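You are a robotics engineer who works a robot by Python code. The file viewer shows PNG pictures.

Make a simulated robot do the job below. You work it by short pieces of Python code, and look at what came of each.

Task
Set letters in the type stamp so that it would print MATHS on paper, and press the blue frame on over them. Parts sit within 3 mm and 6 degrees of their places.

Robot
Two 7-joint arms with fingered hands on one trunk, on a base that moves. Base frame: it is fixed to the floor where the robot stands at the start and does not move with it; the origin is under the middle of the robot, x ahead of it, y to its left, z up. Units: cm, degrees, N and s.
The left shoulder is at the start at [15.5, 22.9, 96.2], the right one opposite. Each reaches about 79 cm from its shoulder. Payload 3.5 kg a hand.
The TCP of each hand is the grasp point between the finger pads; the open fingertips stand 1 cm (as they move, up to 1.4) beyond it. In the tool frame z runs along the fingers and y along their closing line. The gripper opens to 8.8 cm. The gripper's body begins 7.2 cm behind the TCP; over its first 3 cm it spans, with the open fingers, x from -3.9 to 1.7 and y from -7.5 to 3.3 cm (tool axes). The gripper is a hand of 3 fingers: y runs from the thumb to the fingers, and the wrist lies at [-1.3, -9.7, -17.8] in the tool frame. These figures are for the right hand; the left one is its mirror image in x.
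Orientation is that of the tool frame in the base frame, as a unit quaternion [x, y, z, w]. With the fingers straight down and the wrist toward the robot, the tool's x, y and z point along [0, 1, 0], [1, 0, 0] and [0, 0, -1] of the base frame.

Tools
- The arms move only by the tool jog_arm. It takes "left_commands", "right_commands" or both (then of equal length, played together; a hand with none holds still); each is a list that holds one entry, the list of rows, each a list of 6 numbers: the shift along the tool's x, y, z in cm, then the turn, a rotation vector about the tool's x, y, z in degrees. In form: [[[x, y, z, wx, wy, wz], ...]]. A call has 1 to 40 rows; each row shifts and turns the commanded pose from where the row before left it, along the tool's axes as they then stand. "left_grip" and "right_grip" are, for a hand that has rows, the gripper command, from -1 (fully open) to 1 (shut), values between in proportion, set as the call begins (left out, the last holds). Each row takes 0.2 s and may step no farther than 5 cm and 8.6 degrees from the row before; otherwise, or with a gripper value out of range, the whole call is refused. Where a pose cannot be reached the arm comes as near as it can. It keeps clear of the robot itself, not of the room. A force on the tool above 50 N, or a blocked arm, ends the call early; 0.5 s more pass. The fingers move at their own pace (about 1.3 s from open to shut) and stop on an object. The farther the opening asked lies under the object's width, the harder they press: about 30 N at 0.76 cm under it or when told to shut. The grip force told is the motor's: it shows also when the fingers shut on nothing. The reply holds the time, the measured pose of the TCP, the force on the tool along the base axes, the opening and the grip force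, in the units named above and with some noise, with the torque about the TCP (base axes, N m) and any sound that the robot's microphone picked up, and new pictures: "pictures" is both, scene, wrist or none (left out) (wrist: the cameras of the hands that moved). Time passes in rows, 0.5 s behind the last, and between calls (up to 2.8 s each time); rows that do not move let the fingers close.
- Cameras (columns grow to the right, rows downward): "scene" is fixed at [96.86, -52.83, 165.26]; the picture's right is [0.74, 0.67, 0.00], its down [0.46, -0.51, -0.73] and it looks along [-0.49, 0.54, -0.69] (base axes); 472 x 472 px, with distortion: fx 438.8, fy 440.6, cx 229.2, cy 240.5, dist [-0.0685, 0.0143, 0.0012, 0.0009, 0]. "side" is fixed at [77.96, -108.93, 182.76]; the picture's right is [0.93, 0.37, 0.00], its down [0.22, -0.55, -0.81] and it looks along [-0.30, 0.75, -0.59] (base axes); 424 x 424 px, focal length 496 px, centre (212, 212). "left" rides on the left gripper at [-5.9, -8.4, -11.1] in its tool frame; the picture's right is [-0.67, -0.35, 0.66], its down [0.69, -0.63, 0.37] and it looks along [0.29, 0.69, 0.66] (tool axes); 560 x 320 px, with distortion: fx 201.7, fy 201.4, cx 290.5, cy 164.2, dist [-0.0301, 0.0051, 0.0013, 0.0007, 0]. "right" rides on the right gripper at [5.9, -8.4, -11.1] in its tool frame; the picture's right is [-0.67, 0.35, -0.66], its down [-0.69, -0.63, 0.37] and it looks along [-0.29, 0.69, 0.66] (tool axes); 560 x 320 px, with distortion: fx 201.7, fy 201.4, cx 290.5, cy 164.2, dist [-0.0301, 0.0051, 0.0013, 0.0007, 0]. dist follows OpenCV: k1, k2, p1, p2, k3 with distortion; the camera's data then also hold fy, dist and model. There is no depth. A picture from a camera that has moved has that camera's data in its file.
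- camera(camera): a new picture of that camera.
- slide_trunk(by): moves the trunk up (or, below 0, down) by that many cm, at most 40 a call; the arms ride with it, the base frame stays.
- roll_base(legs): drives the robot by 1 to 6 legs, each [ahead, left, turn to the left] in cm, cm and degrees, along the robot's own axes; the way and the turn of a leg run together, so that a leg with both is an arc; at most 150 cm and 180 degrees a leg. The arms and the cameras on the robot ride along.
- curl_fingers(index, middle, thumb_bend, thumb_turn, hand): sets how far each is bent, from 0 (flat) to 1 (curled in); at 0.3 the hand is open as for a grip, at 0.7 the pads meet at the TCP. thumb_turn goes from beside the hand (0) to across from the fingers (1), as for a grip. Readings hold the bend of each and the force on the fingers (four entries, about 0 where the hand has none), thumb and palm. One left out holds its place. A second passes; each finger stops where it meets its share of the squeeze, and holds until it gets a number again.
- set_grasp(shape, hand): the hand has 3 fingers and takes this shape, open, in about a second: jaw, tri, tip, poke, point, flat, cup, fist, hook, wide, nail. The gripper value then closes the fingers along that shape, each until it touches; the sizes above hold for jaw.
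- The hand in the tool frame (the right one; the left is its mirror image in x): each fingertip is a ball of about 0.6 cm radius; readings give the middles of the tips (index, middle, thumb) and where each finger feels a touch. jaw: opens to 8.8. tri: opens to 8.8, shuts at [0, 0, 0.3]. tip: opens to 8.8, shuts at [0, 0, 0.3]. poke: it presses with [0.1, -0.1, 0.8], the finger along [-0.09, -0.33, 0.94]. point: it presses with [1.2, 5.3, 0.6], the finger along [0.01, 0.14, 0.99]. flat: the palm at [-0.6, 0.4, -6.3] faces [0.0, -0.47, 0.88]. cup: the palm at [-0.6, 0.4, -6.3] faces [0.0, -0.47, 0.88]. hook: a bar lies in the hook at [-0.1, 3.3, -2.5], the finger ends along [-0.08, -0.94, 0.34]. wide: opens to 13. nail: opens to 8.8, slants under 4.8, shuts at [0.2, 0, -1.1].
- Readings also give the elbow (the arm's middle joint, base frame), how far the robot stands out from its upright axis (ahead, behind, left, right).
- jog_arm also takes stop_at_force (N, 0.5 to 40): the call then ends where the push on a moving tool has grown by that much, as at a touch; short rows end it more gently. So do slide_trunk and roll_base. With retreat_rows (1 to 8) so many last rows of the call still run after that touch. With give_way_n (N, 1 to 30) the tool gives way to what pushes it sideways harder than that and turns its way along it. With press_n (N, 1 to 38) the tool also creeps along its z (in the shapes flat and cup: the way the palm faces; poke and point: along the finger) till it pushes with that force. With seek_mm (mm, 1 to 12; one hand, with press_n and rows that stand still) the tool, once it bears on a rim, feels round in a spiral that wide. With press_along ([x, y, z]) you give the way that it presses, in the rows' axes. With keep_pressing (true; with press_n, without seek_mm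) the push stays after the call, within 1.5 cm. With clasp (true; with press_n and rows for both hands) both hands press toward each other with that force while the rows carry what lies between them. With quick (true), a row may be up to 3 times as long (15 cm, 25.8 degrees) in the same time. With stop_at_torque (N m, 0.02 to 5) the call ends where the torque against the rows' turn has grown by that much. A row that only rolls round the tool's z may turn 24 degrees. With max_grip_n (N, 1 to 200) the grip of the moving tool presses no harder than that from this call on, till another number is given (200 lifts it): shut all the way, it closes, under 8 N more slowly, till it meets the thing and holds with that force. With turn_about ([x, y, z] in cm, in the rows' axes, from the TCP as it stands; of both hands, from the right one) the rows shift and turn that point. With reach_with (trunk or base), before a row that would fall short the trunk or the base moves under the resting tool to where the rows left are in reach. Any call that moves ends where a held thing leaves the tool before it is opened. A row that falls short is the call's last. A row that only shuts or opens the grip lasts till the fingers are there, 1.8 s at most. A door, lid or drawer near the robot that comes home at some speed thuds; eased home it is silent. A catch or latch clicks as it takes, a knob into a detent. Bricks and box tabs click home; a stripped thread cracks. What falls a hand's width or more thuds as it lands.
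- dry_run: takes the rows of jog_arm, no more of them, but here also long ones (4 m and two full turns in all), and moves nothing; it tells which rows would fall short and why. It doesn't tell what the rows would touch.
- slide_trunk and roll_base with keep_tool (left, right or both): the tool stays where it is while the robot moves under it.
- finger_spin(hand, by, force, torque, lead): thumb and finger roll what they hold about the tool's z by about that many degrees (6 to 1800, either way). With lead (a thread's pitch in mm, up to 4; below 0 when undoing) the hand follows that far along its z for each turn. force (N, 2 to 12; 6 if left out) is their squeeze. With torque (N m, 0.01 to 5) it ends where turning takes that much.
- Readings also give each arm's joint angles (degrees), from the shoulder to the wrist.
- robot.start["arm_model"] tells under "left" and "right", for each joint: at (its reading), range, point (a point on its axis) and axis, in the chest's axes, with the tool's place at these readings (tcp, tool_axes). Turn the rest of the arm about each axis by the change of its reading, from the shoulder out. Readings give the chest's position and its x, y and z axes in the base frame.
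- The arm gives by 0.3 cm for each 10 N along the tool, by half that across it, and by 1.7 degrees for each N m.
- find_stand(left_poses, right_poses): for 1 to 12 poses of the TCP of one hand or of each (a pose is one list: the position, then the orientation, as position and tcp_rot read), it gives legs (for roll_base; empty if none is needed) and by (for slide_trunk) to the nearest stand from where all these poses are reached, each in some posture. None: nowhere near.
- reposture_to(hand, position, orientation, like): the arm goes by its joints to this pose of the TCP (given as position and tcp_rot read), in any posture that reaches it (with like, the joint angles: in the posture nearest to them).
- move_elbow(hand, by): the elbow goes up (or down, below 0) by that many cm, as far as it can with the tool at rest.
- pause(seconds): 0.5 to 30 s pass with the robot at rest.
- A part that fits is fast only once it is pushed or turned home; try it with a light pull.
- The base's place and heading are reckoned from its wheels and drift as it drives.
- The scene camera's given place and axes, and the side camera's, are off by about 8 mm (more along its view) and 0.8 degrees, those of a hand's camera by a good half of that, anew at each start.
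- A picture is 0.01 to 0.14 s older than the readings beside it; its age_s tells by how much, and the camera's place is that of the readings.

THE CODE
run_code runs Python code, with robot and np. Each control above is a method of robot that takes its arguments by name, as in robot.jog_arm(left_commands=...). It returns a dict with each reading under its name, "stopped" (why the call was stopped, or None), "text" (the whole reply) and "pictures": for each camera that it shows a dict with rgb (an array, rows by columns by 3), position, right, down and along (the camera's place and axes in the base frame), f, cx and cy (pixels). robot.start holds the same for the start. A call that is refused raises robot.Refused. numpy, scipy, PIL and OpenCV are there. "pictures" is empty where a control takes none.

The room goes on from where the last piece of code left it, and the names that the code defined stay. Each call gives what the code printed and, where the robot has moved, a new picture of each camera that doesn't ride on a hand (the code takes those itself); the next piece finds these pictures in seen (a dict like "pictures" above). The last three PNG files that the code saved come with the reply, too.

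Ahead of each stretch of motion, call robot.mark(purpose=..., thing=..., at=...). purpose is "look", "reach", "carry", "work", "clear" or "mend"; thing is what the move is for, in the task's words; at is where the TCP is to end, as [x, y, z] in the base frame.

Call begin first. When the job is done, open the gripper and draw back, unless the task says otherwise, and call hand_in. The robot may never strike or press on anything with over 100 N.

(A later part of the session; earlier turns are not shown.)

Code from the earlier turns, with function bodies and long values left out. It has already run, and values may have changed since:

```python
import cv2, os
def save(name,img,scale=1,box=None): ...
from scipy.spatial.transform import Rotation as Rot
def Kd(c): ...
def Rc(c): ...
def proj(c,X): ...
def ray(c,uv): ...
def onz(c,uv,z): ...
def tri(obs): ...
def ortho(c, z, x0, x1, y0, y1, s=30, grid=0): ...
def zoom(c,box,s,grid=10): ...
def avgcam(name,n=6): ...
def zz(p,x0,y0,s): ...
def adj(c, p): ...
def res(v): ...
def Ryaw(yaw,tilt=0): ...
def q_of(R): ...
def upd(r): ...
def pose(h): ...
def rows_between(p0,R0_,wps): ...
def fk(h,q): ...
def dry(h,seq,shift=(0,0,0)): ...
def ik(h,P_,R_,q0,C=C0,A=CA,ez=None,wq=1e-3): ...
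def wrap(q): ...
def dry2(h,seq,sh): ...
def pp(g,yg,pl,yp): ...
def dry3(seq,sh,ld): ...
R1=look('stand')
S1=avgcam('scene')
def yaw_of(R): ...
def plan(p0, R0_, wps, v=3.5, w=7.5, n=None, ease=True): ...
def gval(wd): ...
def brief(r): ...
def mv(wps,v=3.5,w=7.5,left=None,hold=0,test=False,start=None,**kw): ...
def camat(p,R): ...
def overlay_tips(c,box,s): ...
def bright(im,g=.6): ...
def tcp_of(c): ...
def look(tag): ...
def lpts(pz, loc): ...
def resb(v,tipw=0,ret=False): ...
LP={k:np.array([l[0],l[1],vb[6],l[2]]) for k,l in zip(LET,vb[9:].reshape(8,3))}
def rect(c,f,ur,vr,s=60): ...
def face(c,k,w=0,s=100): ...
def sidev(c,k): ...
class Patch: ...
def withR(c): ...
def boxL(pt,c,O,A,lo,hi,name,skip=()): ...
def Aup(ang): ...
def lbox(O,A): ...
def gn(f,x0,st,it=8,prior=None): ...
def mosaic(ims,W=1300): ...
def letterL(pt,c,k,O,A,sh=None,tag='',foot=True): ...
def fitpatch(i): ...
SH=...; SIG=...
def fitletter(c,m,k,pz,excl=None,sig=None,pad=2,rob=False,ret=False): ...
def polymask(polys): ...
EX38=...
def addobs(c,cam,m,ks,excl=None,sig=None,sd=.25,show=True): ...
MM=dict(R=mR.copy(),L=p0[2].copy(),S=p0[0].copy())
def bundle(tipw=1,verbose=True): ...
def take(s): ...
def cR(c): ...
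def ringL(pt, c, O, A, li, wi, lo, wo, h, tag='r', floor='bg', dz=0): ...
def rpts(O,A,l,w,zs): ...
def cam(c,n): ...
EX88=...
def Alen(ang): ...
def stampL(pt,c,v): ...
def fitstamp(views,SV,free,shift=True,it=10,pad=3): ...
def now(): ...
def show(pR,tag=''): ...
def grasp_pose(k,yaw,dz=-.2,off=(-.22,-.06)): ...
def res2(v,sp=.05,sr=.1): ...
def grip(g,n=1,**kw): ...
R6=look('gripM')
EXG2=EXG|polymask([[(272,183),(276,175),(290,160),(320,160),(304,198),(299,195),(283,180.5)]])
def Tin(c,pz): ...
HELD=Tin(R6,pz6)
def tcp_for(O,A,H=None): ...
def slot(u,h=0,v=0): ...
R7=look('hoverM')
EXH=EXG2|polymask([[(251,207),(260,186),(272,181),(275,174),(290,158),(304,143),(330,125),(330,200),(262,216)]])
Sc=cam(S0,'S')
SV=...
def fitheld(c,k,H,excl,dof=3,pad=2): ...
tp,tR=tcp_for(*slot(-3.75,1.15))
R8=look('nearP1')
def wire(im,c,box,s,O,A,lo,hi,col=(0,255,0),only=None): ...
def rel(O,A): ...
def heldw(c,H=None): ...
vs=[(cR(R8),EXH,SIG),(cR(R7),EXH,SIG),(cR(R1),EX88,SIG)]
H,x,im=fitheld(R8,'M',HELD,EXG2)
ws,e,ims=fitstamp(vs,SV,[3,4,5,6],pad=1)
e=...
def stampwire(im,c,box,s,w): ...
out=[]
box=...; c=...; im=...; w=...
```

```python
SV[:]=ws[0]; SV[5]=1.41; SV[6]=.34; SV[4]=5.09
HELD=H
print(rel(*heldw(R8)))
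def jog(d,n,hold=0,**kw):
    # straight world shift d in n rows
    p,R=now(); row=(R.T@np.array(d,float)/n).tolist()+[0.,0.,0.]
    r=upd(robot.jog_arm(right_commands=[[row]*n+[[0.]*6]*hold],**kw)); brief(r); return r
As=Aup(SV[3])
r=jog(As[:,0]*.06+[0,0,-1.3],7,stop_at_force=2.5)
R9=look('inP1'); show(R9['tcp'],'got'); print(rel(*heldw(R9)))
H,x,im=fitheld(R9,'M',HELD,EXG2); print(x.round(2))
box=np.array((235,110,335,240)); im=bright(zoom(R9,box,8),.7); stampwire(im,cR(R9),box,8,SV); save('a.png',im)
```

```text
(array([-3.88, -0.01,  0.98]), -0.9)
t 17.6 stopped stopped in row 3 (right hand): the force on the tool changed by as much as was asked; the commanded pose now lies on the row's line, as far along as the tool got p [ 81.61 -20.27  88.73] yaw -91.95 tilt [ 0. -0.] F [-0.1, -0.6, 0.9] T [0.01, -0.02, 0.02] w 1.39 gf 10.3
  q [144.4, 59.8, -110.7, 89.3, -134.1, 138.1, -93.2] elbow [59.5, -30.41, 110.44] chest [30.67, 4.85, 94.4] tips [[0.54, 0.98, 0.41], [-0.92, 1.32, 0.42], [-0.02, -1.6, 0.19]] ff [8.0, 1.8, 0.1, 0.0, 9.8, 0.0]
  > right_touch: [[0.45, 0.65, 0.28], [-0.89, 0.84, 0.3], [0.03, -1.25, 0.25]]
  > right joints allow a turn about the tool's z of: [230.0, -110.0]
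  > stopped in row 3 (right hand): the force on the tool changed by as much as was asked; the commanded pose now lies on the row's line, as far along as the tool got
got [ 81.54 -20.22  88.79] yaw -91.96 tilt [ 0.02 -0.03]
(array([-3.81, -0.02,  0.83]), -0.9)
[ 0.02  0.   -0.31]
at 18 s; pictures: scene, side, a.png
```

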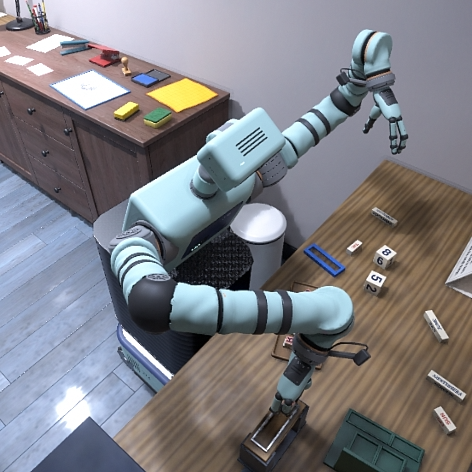

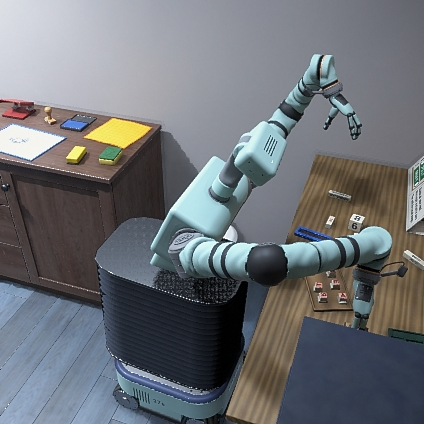

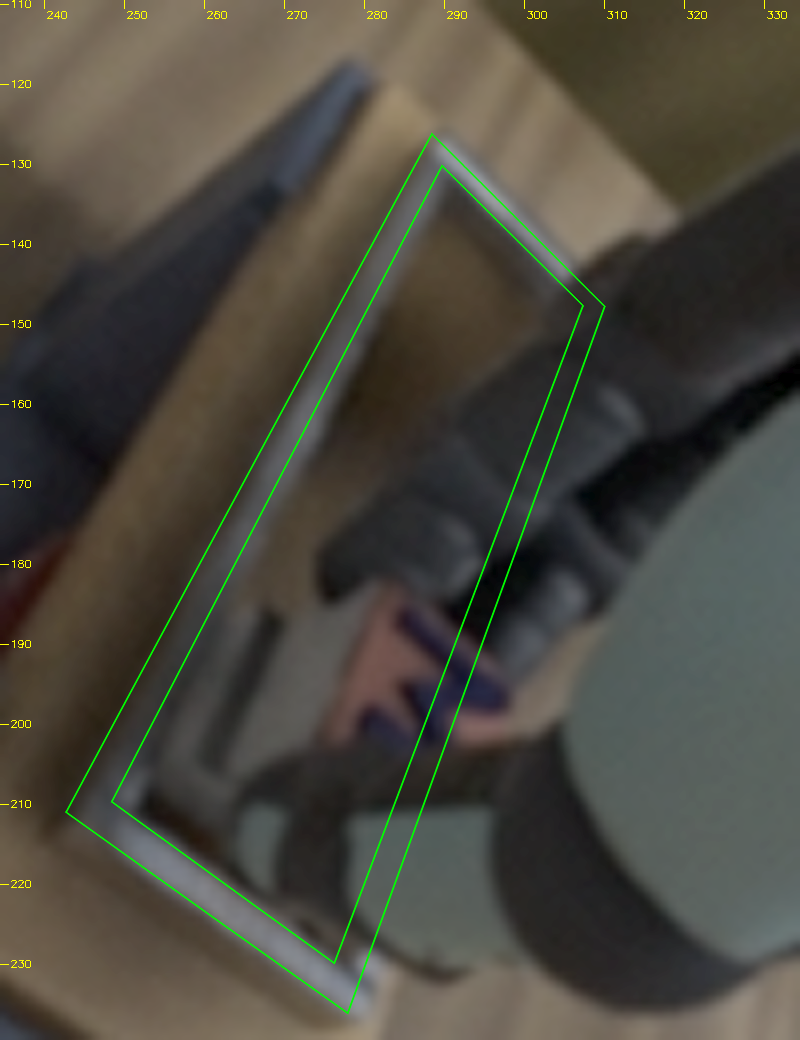

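```python
def stretch(im,lo=15,hi=150): return np.clip((im.astype(float)-lo)/(hi-lo)*255,0,255).astype(np.uint8)
box=(238,172,302,238)
save('a.png',np.hstack([stretch(zoom(c,box,10)) for c in (R8,R9)]))
S9=robot.camera(camera='scene')['pictures']['scene']
save('b.png',bright(zoom(S9,(255,380,315,440),15),.8))
w2,e,_=fitstamp([(cR(R9),EXH,SIG)],SV,[0,1,3],shift=False,pad=1); print(w2[0][:4].round(2),e)
for dof in(3,5):
    H,x,im=fitheld(R9,'M',HELD,EXG2,dof); print(x.round(2))
```

```text
[ 81.28 -23.79  86.79   3.14] 5.70468128047439
[ 0.02  0.   -0.31]
[ 0.04  0.    0.01  0.07 -1.11]
at 18 s; pictures: a.png, b.png
```

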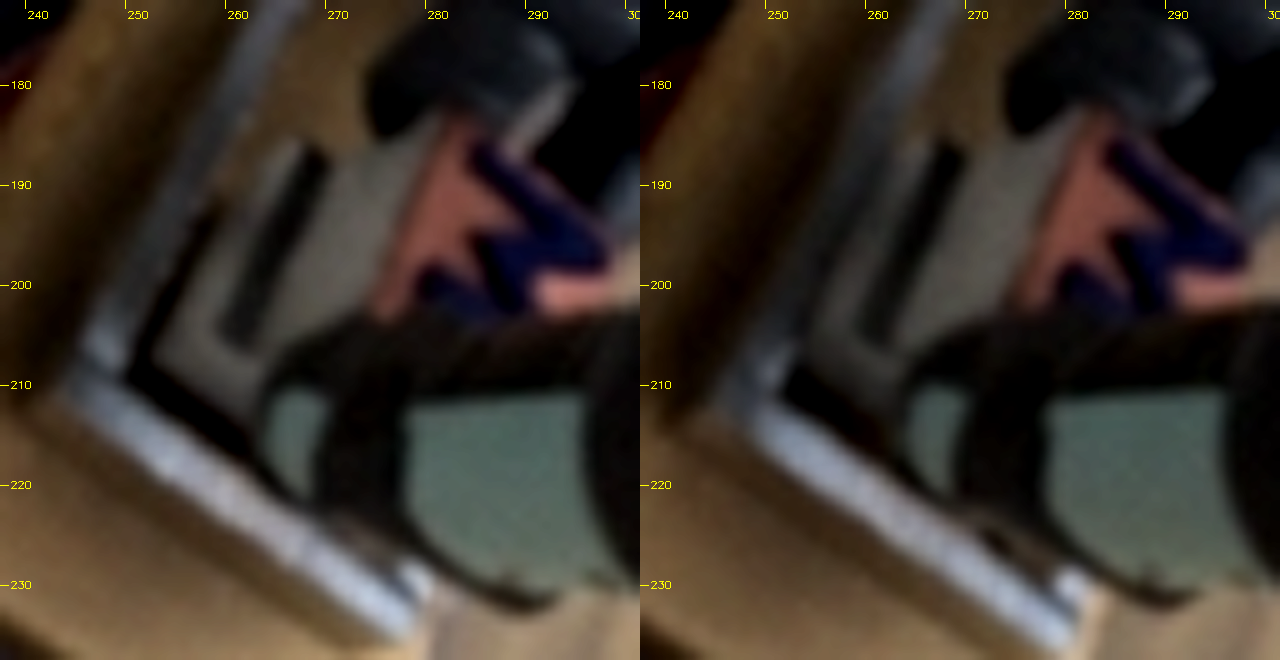

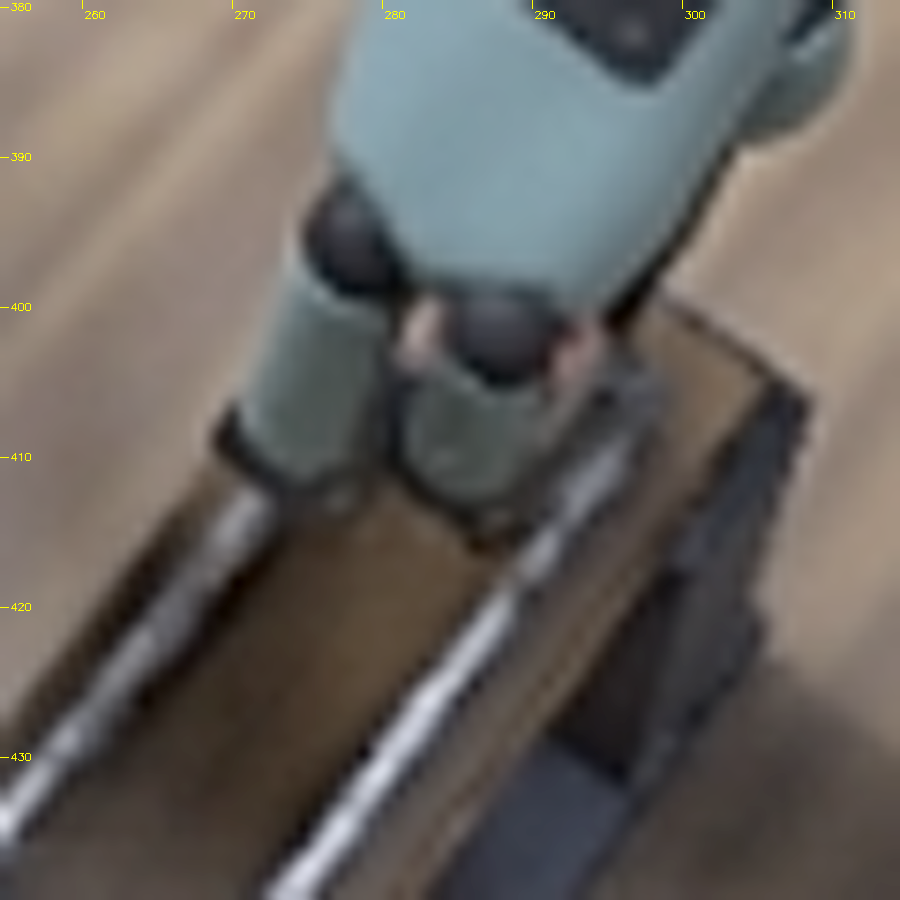

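```python
R10=look('inP1b'); show(R10['tcp'],'got'); print(np.abs(R10['rgb'].astype(int)-R9['rgb']).mean())
def shift(a,b,box):
    x0,y0,x1,y1=box; A=cv2.cvtColor(a[y0:y1,x0:x1],cv2.COLOR_RGB2GRAY).astype(np.float32); B=cv2.cvtColor(b[y0:y1,x0:x1],cv2.COLOR_RGB2GRAY).astype(np.float32)
    try:
        cc,W=cv2.findTransformECC(A,B,np.eye(2,3,dtype=np.float32),cv2.MOTION_TRANSLATION,(3,100,1e-5),None,1); return W[:,2].round(2),round(cc,3)
    except Exception as e: return None
print('scene stamp far end',shift(S1['rgb'],S9['rgb'],(246,432,272,456)))
for nm,bx,z in [('cradle far corner',(268,112,284,130),86.2),('rim far corner',(282,120,298,138),86.9),('rim near',(238,204,256,222),86.9),('rim near2',(270,228,286,242),86.9),('screw',(165,255,205,300),78.8),('green',(60,40,160,150),85),('cradle near',(190,210,230,240),86)]:
    X=onz(cR(R8),[(bx[0]+bx[2])/2,(bx[1]+bx[3])/2],z)
    print(nm,shift(R8['rgb'],R9['rgb'],bx),shift(R8['rgb'],R10['rgb'],bx),(proj(cR(R9),X)-proj(cR(R8),X)).round(2))
save('a.png',np.hstack([stretch(zoom(c,(238,172,302,238),10)) for c in (R9,R10)])); save('b.png',bright(R10['rgb'],.8),2)
```

```text
got [ 81.54 -20.22  88.79] yaw -91.96 tilt [ 0.02 -0.03]
1.691817336309524
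scene stamp far end (array([-0.11, -0.02], dtype=float32), 0.912)
cradle far corner (array([ 1.13, -0.01], dtype=float32), 0.981) (array([ 1.15, -0.04], dtype=float32), 0.976) [[ 0.63 -0.45]]
rim far corner (array([1.24, 0.2 ], dtype=float32), 0.951) (array([1.25, 0.19], dtype=float32), 0.949) [[ 0.73 -0.39]]
rim near (array([1.79, 1.41], dtype=float32), 0.92) (array([1.81, 1.43], dtype=float32), 0.926) [[0.53 0.31]]
rim near2 (array([1.86, 1.21], dtype=float32), 0.882) (array([1.87, 1.22], dtype=float32), 0.884) [[0.79 0.5 ]]
screw (array([0.41, 1.17], dtype=float32), 0.971) (array([0.4 , 1.16], dtype=float32), 0.971) [[-0.04  0.7 ]]
green (array([-0.48, -0.46], dtype=float32), 0.982) (array([-0.48, -0.46], dtype=float32), 0.982) [[-0.86 -0.99]]
cradle near (array([1.35, 1.43], dtype=float32), 0.896) (array([1.42, 1.46], dtype=float32), 0.874) [[0.16 0.45]]
at 18 s; pictures: a.png, b.png
```

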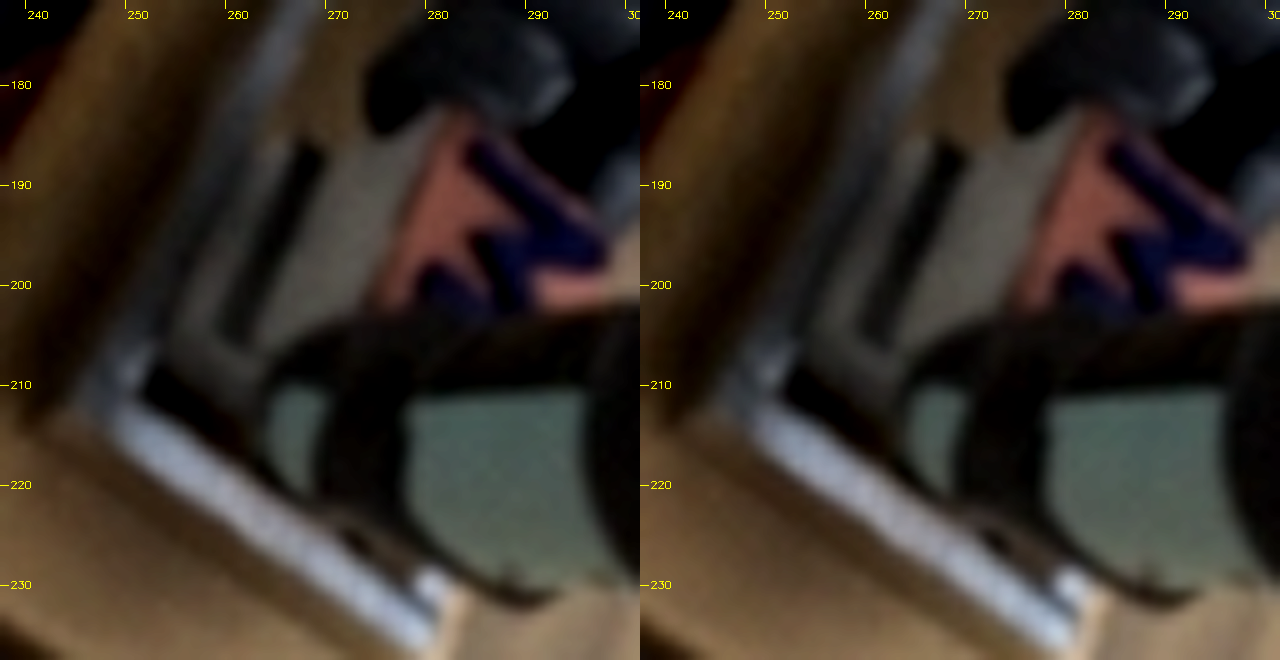

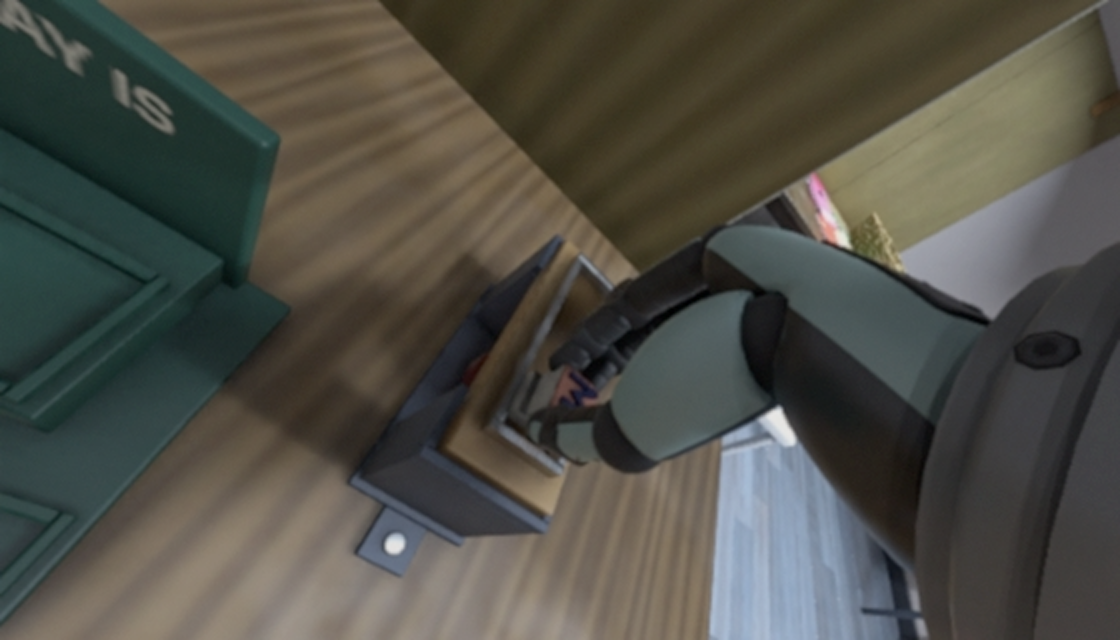

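```python
def avglook(c,n=8):
    d=dict(c); d['rgb']=np.clip(np.mean([robot.camera(camera='right')['pictures']['right']['rgb'] for i in range(n)],0)+.5,0,255).astype(np.uint8); return d
R10=avglook(R10)
O,A=heldw(R10); zb=O[2]-SH[2]; print(O,zb)
As=Aup(SV[3]); Ob=np.array([O[0],O[1],zb])
def topv(c,Ob,ur=(-2,6),vr=(-2,2.5),s=140): return rect(cR(c),lambda U,V:Ob+np.c_[U,V,0*U]@As.T,ur,vr,s)
O8,_=heldw(R8)
a=stretch(topv(R10,Ob),20,130); b=stretch(topv(R8,O8-[0,0,SH[2]]),20,130)
for im in(a,b):
    for v in(1.25,-1.25): cv2.line(im,(0,int((2.5-v)*140)),(100,int((2.5-v)*140)),(0,255,0),1); cv2.line(im,(460,int((2.5-v)*140)),(520,int((2.5-v)*140)),(0,255,0),1)
save('a.png',np.vstack([a,b]))
```

```text
[ 81.20068749 -19.99489217  88.9615329 ] 87.01949265272772
at 18 s; pictures: a.png
```

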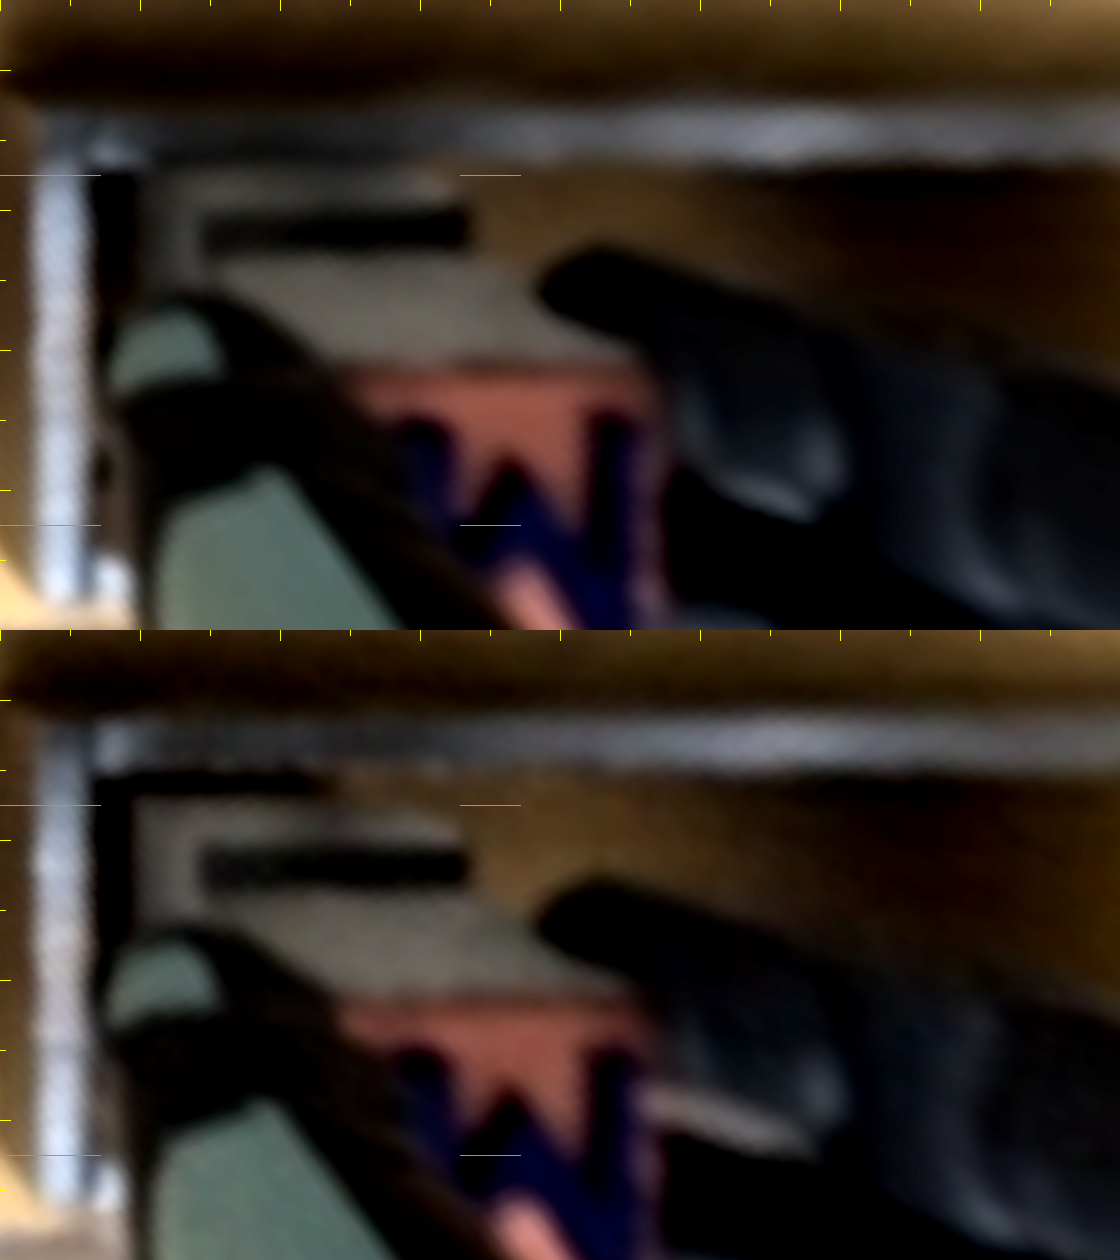

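```python
def jogw(ds,**kw):
    p,R=now(); rows=[(R.T@np.array(d,float)).tolist()+[0.,0.,0.] for d in ds]
    r=upd(robot.jog_arm(right_commands=[rows],**kw)); brief(r); return r
r=jogw([-As[:,1]*.13+[0,0,.04],np.zeros(3)]+[[0,0,-.18]]*5,stop_at_force=3)
R11=avglook(look('inP1c')); show(R11['tcp'],'got'); print(rel(*heldw(R11)))
H,x,im=fitheld(R11,'M',HELD,EXG2); print(x.round(2))
O,A=heldw(R11); save('a.png',stretch(topv(R11,np.array([O[0],O[1],87.02])),20,130)); save('b.png',stretch(zoom(R11,(238,160,310,238),10)))
```

```text
t 19.6 stopped stopped in row 7 (right hand): the force on the tool changed by as much as was asked; the commanded pose now lies on the row's line, as far along as the tool got p [ 81.38 -20.29  88.22] yaw -91.95 tilt [ 0.11 -0.  ] F [1.0, -0.6, 0.5] T [-0.02, -0.01, -0.01] w 1.39 gf 10.1
  q [143.7, 60.1, -110.4, 90.1, -134.1, 137.6, -92.0] elbow [59.67, -30.77, 110.75] chest [30.69, 4.85, 94.4] tips [[0.54, 0.98, 0.41], [-0.92, 1.32, 0.42], [-0.02, -1.6, 0.19]] ff [8.1, 1.8, 0.0, 0.0, 10.2, 0.1]
  > right_touch: [[0.48, 0.67, 0.31], [-0.83, 0.76, 0.41], [0.03, -1.13, 0.24]]
  > right joints allow a turn about the tool's z of: [230.0, -110.0]
  > stopped in row 7 (right hand): the force on the tool changed by as much as was asked; the commanded pose now lies on the row's line, as far along as the tool got
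got [ 81.43 -20.28  88.18] yaw -91.87 tilt [ 0.01 -0.12]
(array([-3.76, -0.13,  0.21]), -0.8)
[ 0.01  0.02 -0.14]
at 20 s; pictures: scene, side, a.png, b.png
```

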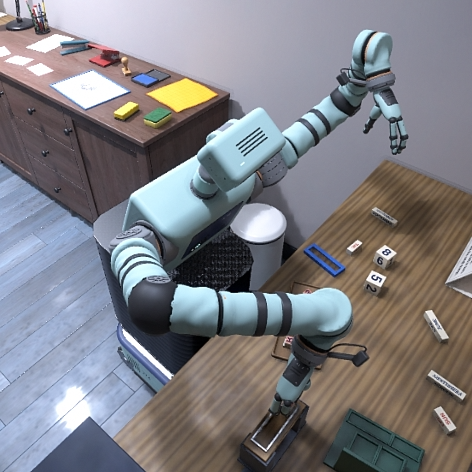

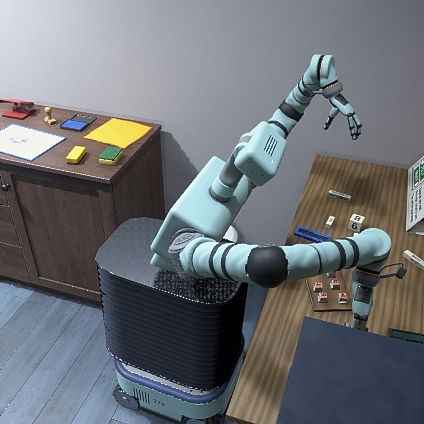

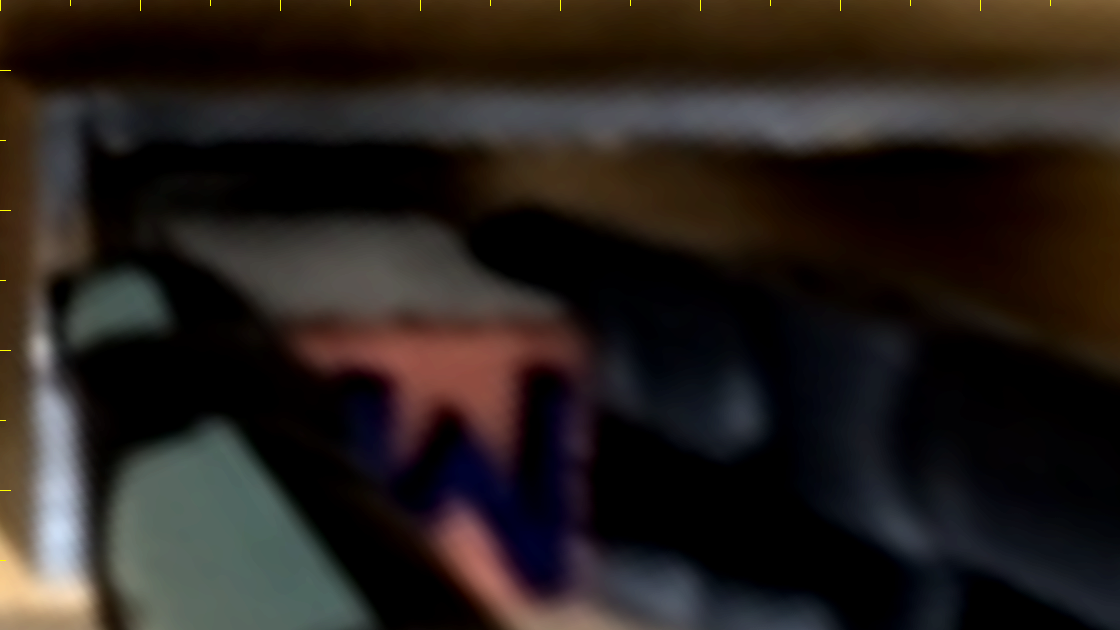

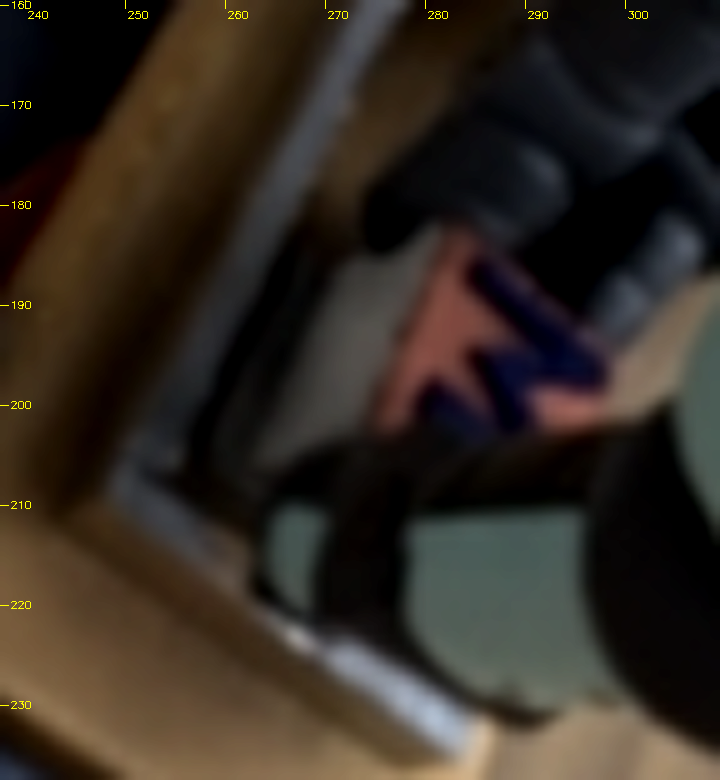

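```python
r=jogw([-As[:,0]*.1+[0,0,.02]]+[-As[:,0]*.1]*6,stop_at_force=2.5)
R12=avglook(look('P1wall')); show(R12['tcp'],'got'); print(rel(*heldw(R12)))
for dof in(3,5):
    H,x,im=fitheld(R12,'M',HELD,EXG2,dof); print(x.round(2))
O,A=heldw(R12); save('a.png',stretch(topv(R12,np.array([O[0],O[1],87.02])),10,130))
```

```text
t 21.5 stopped stopped in row 7 (right hand): the force on the tool changed by as much as was asked; the commanded pose now lies on the row's line, as far along as the tool got p [ 81.5  -19.69  88.04] yaw -91.95 tilt [ 0.11 -0.12] F [1.6, 0.3, 1.9] T [-0.03, -0.02, 0.05] w 1.28 gf 10.3
  q [143.7, 59.4, -110.3, 89.9, -133.9, 137.7, -91.7] elbow [59.55, -30.08, 110.5] chest [30.68, 4.85, 94.41] tips [[0.53, 1.06, 0.39], [-0.98, 1.25, 0.45], [-0.03, -1.54, 0.25]] ff [8.1, 2.8, 0.0, 0.0, 10.3, 0.1]
  > right_touch: [[0.52, 0.84, 0.42], [-1.0, 0.82, 0.37], [0.04, -1.27, 0.31]]
  > right joints allow a turn about the tool's z of: [230.0, -110.0]
  > stopped in row 7 (right hand): the force on the tool changed by as much as was asked; the commanded pose now lies on the row's line, as far along as the tool got
got [ 81.33 -19.83  88.13] yaw -91.97 tilt [ 0.03 -0.09]
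(array([-4.21, -0.21,  0.17]), -0.9)
[0.03 0.04 0.6 ]
[ 0.04  0.04  1.07 -1.4  -3.98]
at 21 s; pictures: scene, side, a.png
```

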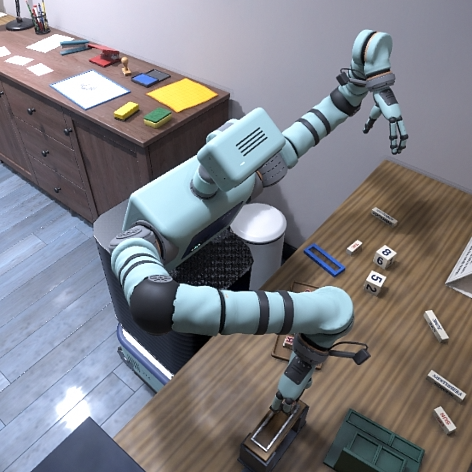

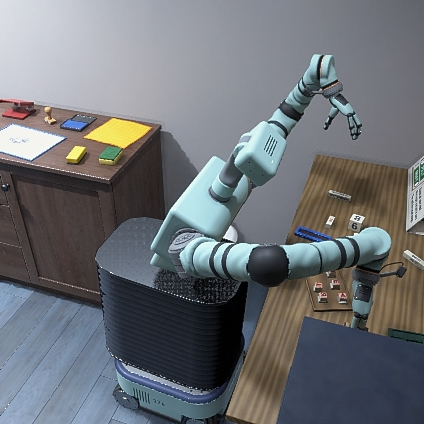

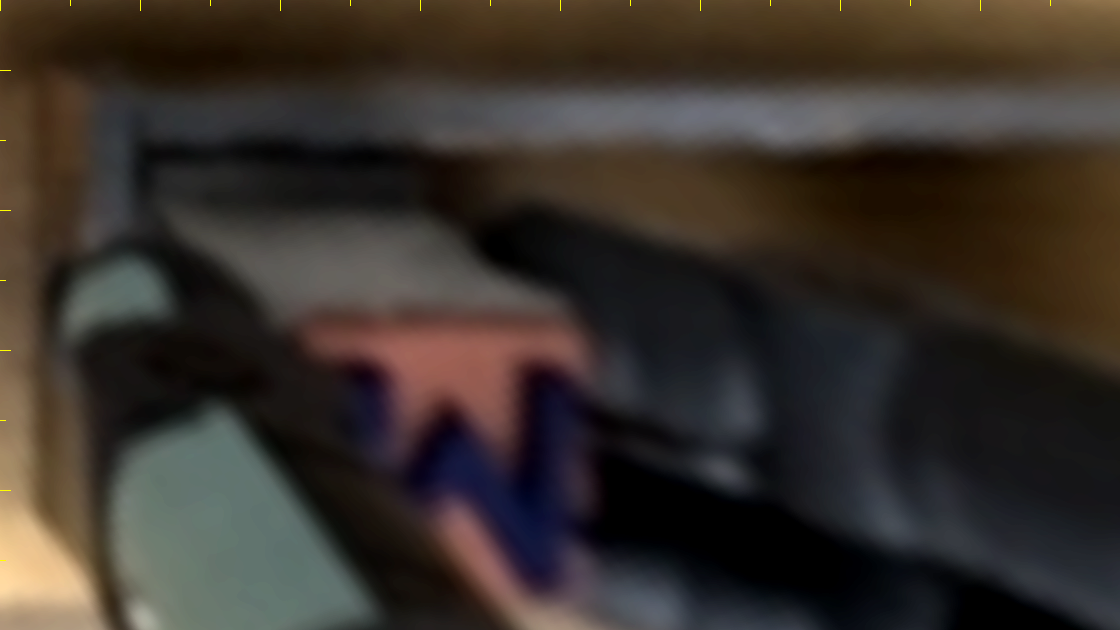

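```python
print('tray corners',onz(Sc,[zz(q,265,235,8) for q in[(232,373),(572,453),(445,1065),(50,950)]],79.4).round(1))
p,R=now()
robot.mark(purpose='clear',thing='letter M',at=(p+[0,0,4]).round(1).tolist())
r=jogw([np.zeros(3)]*3+[[0,0,.8],[0,0,1.6],[0,0,1.6]],right_grip=gval(3.5))
R13=avglook(look('leftM')); show(R13['tcp'],'got')
save('a.png',bright(zoom(R13,(205,125,325,245),8),.8))
```

```text
tray corners [[60.9 11.3 79.4]
 [70.8 15.7 79.4]
 [79.6 -4.7 79.4]
 [69.4 -9.  79.4]]
t 24.3 stopped None p [ 81.35 -19.81  92.1 ] yaw -91.95 tilt [ 0. -0.] F [0.1, 0.5, -0.5] T [0.0, -0.01, 0.0] w 3.27 gf 0.0
  q [149.8, 58.4, -113.7, 86.5, -132.6, 140.5, -98.0] elbow [58.69, -29.01, 112.85] chest [30.69, 4.85, 94.4] tips [[0.56, 2.33, 0.38], [-0.94, 2.43, 0.43], [0.0, -2.5, 0.3]] ff [0.1, 0.1, 0.0, 0.0, 0.1, 0.0]
  > right joints allow a turn about the tool's z of: [70.0, -110.0]
got [ 81.28 -19.68  92.11] yaw -92.04 tilt [ 0.02 -0.03]
at 24 s; pictures: scene, side, a.png
```

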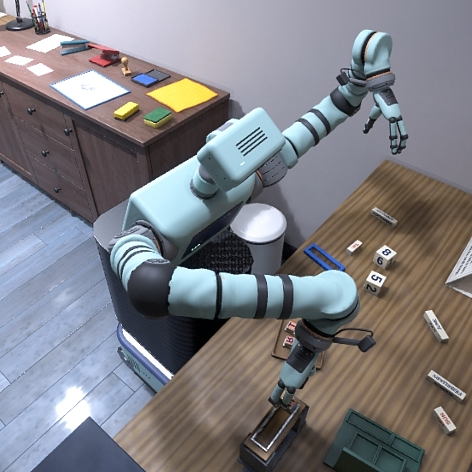

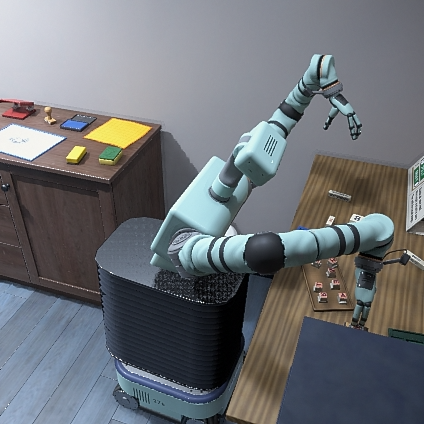

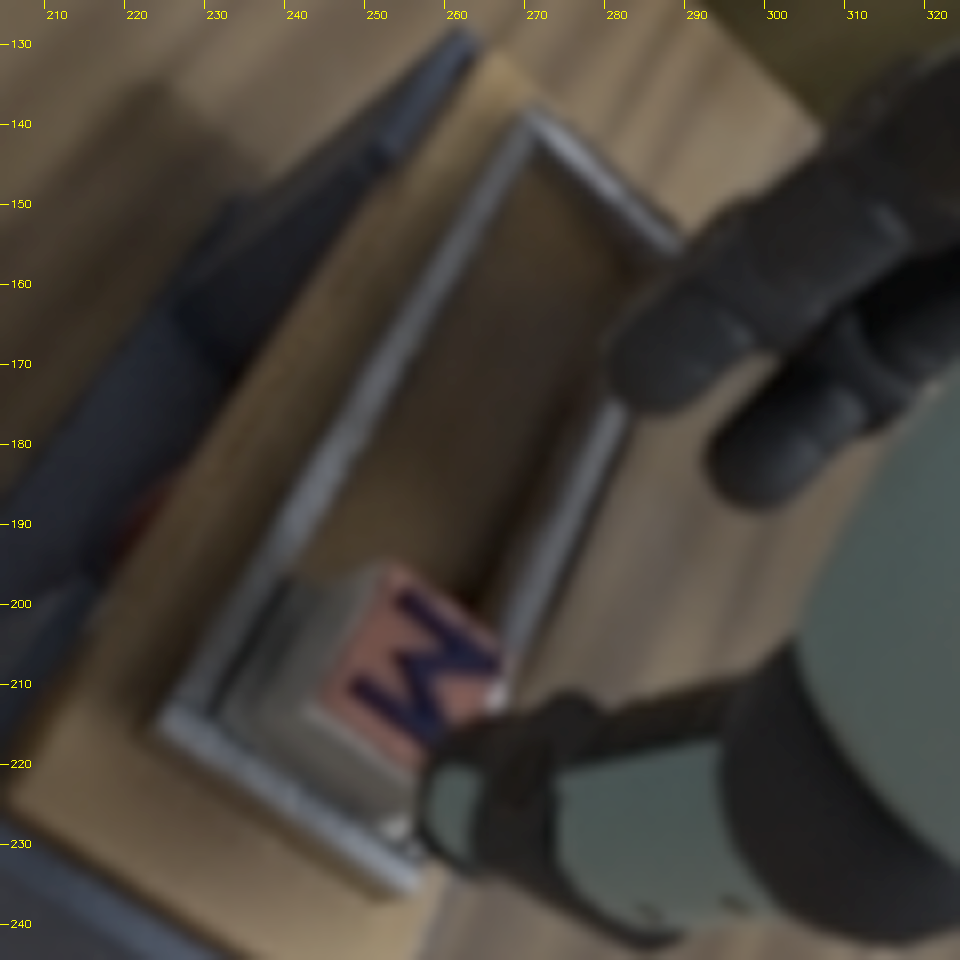

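```python
OFF=(-.22,-.17)
def gpose(k,yaw,dz=-.1): return grasp_pose(k,yaw,dz=dz,off=OFF)
def wrapd(a): return (a+180)%360-180
gyaw=lambda k,flip=180: wrapd(LP[k][3]+flip-2.5)
gp,gR=gpose('A',gyaw('A')); show((gp,gR),'grasp')
robot.mark(purpose='reach',thing='letter A',at=gp.round(1).tolist())
st=now(); wps=[([79,-12,91.5],-83),(gp+[.3,-1,6],gR),(gp+[0,0,2.2],gR)]
mv(wps,test=True,start=st)
r=mv(wps,start=st,hold=1)
RA=avglook(look('overA'),4); show(RA['tcp'],'got')
EX35=EX38|polymask([[(256,220),(262,212),(274,209),(302,203),(300,240),(258,236)]])
pz,e,im=fitletter(RA,MM['R'],'A',LP['A'],EX35); print(pz.round(2),e,LP['A'].round(2))
save('a.png',bright(overlay_tips(cR(RA),(215,140,335,260),7),.8)); save('b.png',im,2)
```

```text
grasp [76.21 -2.59 80.6 ] yaw -69.31 tilt [0. 0.]
8 every row is in reach
right fingertips at the last pose, as now bent (base frame): [[77.6, -4.7, 82.4], [76.2, -5.4, 82.3], [75.4, -0.5, 82.4]]
t 27.2 stopped None p [76.35 -2.73 82.69] yaw -69.02 tilt [-0.11 -0.02] F [-0.1, 0.9, 0.3] T [0.0, 0.0, -0.03] w 3.28 gf 0.1
  q [138.3, 40.3, -98.3, 98.6, -132.6, 132.7, -79.4] elbow [63.79, -21.09, 108.22] chest [30.7, 4.82, 94.39] tips [[0.56, 2.33, 0.38], [-0.94, 2.43, 0.43], [0.0, -2.5, 0.3]] ff [0.1, 0.0, 0.0, 0.1, 0.0, 0.1]
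  > right joints allow a turn about the tool's z of: [250.0, -120.0]
got [76.2  -2.49 82.72] yaw -69.04 tilt [ 0.02 -0.14]
[ 76.04  -2.34  80.7  113.67] 6.9536872513454755 [ 75.95  -2.51  80.7  113.19]
at 27 s; pictures: scene, side, a.png, b.png
```

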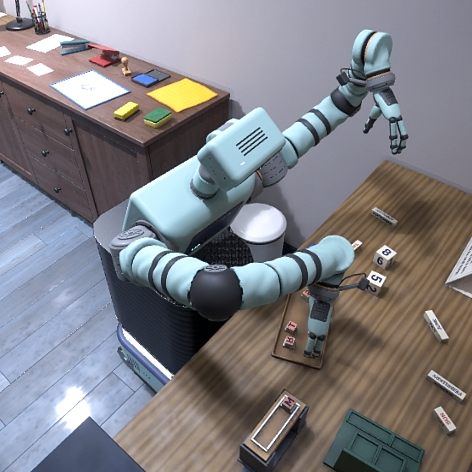

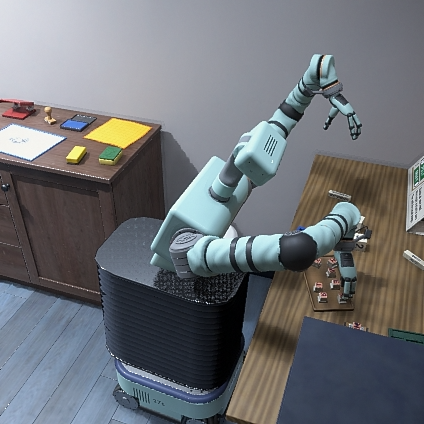

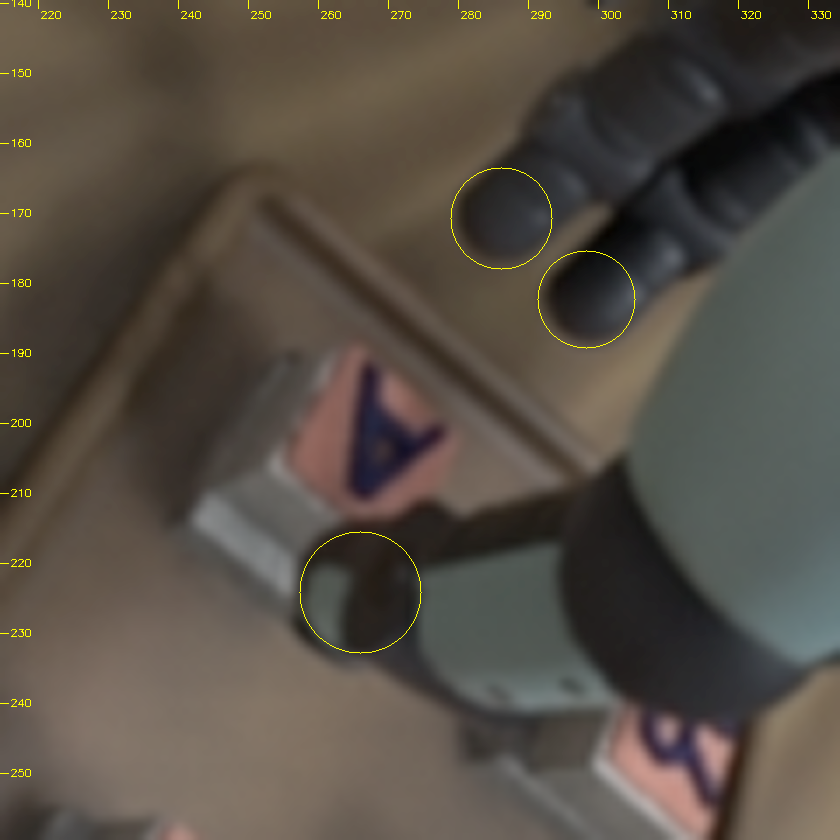

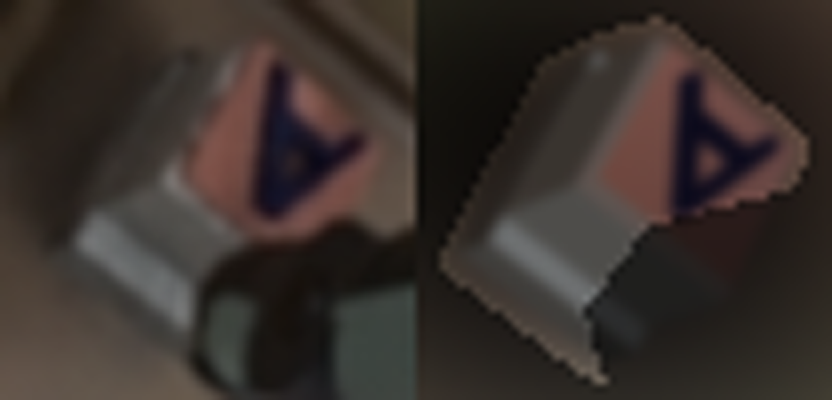

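```python
def down_grip(k,c,pz,flip=180,dz=-.08):
    LP[k]=pz.copy(); gp,gR=gpose(k,gyaw(k,flip),dz); show((gp,gR),'grasp')
    r=mv([(gp,gR)],v=1,start=c['tcp'],stop_at_force=4)
    c1=look('at'+k); show(c1['tcp'],'got')
    pz1,e,im=fitletter(c1,MM['R'],k,LP[k],EX35); o,a=Tin(c1,pz1); print(pz1.round(2),'in tool',o.round(2))
    if r['stopped'] or abs(o[0]-OFF[0])>.17 or abs(o[1]-OFF[1])>.35: print('CHECK'); return c1,None
    r=grip(1,n=2,max_grip_n=10)
    c2=avglook(look('grip'+k),4); show(c2['tcp'],'got')
    pz2,e,im=fitletter(c2,MM['R'],k,pz1,EXG2,rob=True); H=Tin(c2,pz2)
    print(pz2.round(2),round(e,1),'in tool',H[0].round(2),'rel yaw',round(wrapd(pz2[3]+flip-yaw_of(c2['tcp'][1])),1))
    save('a.png',np.hstack([bright(zoom(c,(240,160,320,240),8),.8) for c in(c1,c2)])); save('b.png',im,2)
    return c2,H
cA,HELD=down_grip('A',RA,pz)
```

```text
grasp [76.31 -2.42 80.62] yaw -68.83 tilt [0. 0.]
t 29.1 stopped None p [76.39 -2.69 80.58] yaw -69.02 tilt [-0.11 -0.02] F [0.5, -0.8, -0.3] T [-0.02, 0.0, 0.02] w 3.28 gf 0.0
  q [135.0, 39.8, -97.6, 99.2, -134.9, 132.2, -77.5] elbow [64.61, -21.23, 106.73] chest [30.74, 4.82, 94.34] tips [[0.56, 2.33, 0.38], [-0.94, 2.43, 0.43], [0.0, -2.5, 0.3]] ff [0.0, 0.1, 0.0, 0.0, 0.0, 0.1]
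  > right joints allow a turn about the tool's z of: [250.0, -120.0]
got [76.29 -2.64 80.49] yaw -69.03 tilt [-0.09 -0.1 ]
[ 76.01  -2.34  80.7  114.34] in tool [-0.15 -0.38 -0.21]
t 30.6 stopped None p [76.42 -2.67 80.63] yaw -69.02 tilt [-0.11 -0.02] F [-0.2, -0.3, -0.1] T [0.02, 0.01, -0.02] w 1.34 gf 10.3
  q [135.1, 39.8, -97.6, 99.0, -134.9, 132.3, -77.7] elbow [64.61, -21.23, 106.73] chest [30.74, 4.82, 94.34] tips [[0.55, 1.1, 0.35], [-0.94, 1.2, 0.25], [0.03, -1.61, 0.23]] ff [6.5, 3.0, 0.0, 0.0, 9.6, 0.0]
  > left_mean force: [-0.02, 0.05, -0.02]
  > right_mean force: [-0.05, 0.03, 0.24]
  > right_touch: [[0.54, 0.8, 0.29], [-0.98, 0.82, 0.34], [0.04, -1.06, 0.36]]
  > right joints allow a turn about the tool's z of: [250.0, -120.0]
got [76.31 -2.63 80.55] yaw -69.01 tilt [-0.12 -0.12]
[ 76.05  -2.45  80.7  114.67] 5.2 in tool [-0.18 -0.26 -0.15] rel yaw 3.7
at 31 s; pictures: scene, side, a.png, b.png
```

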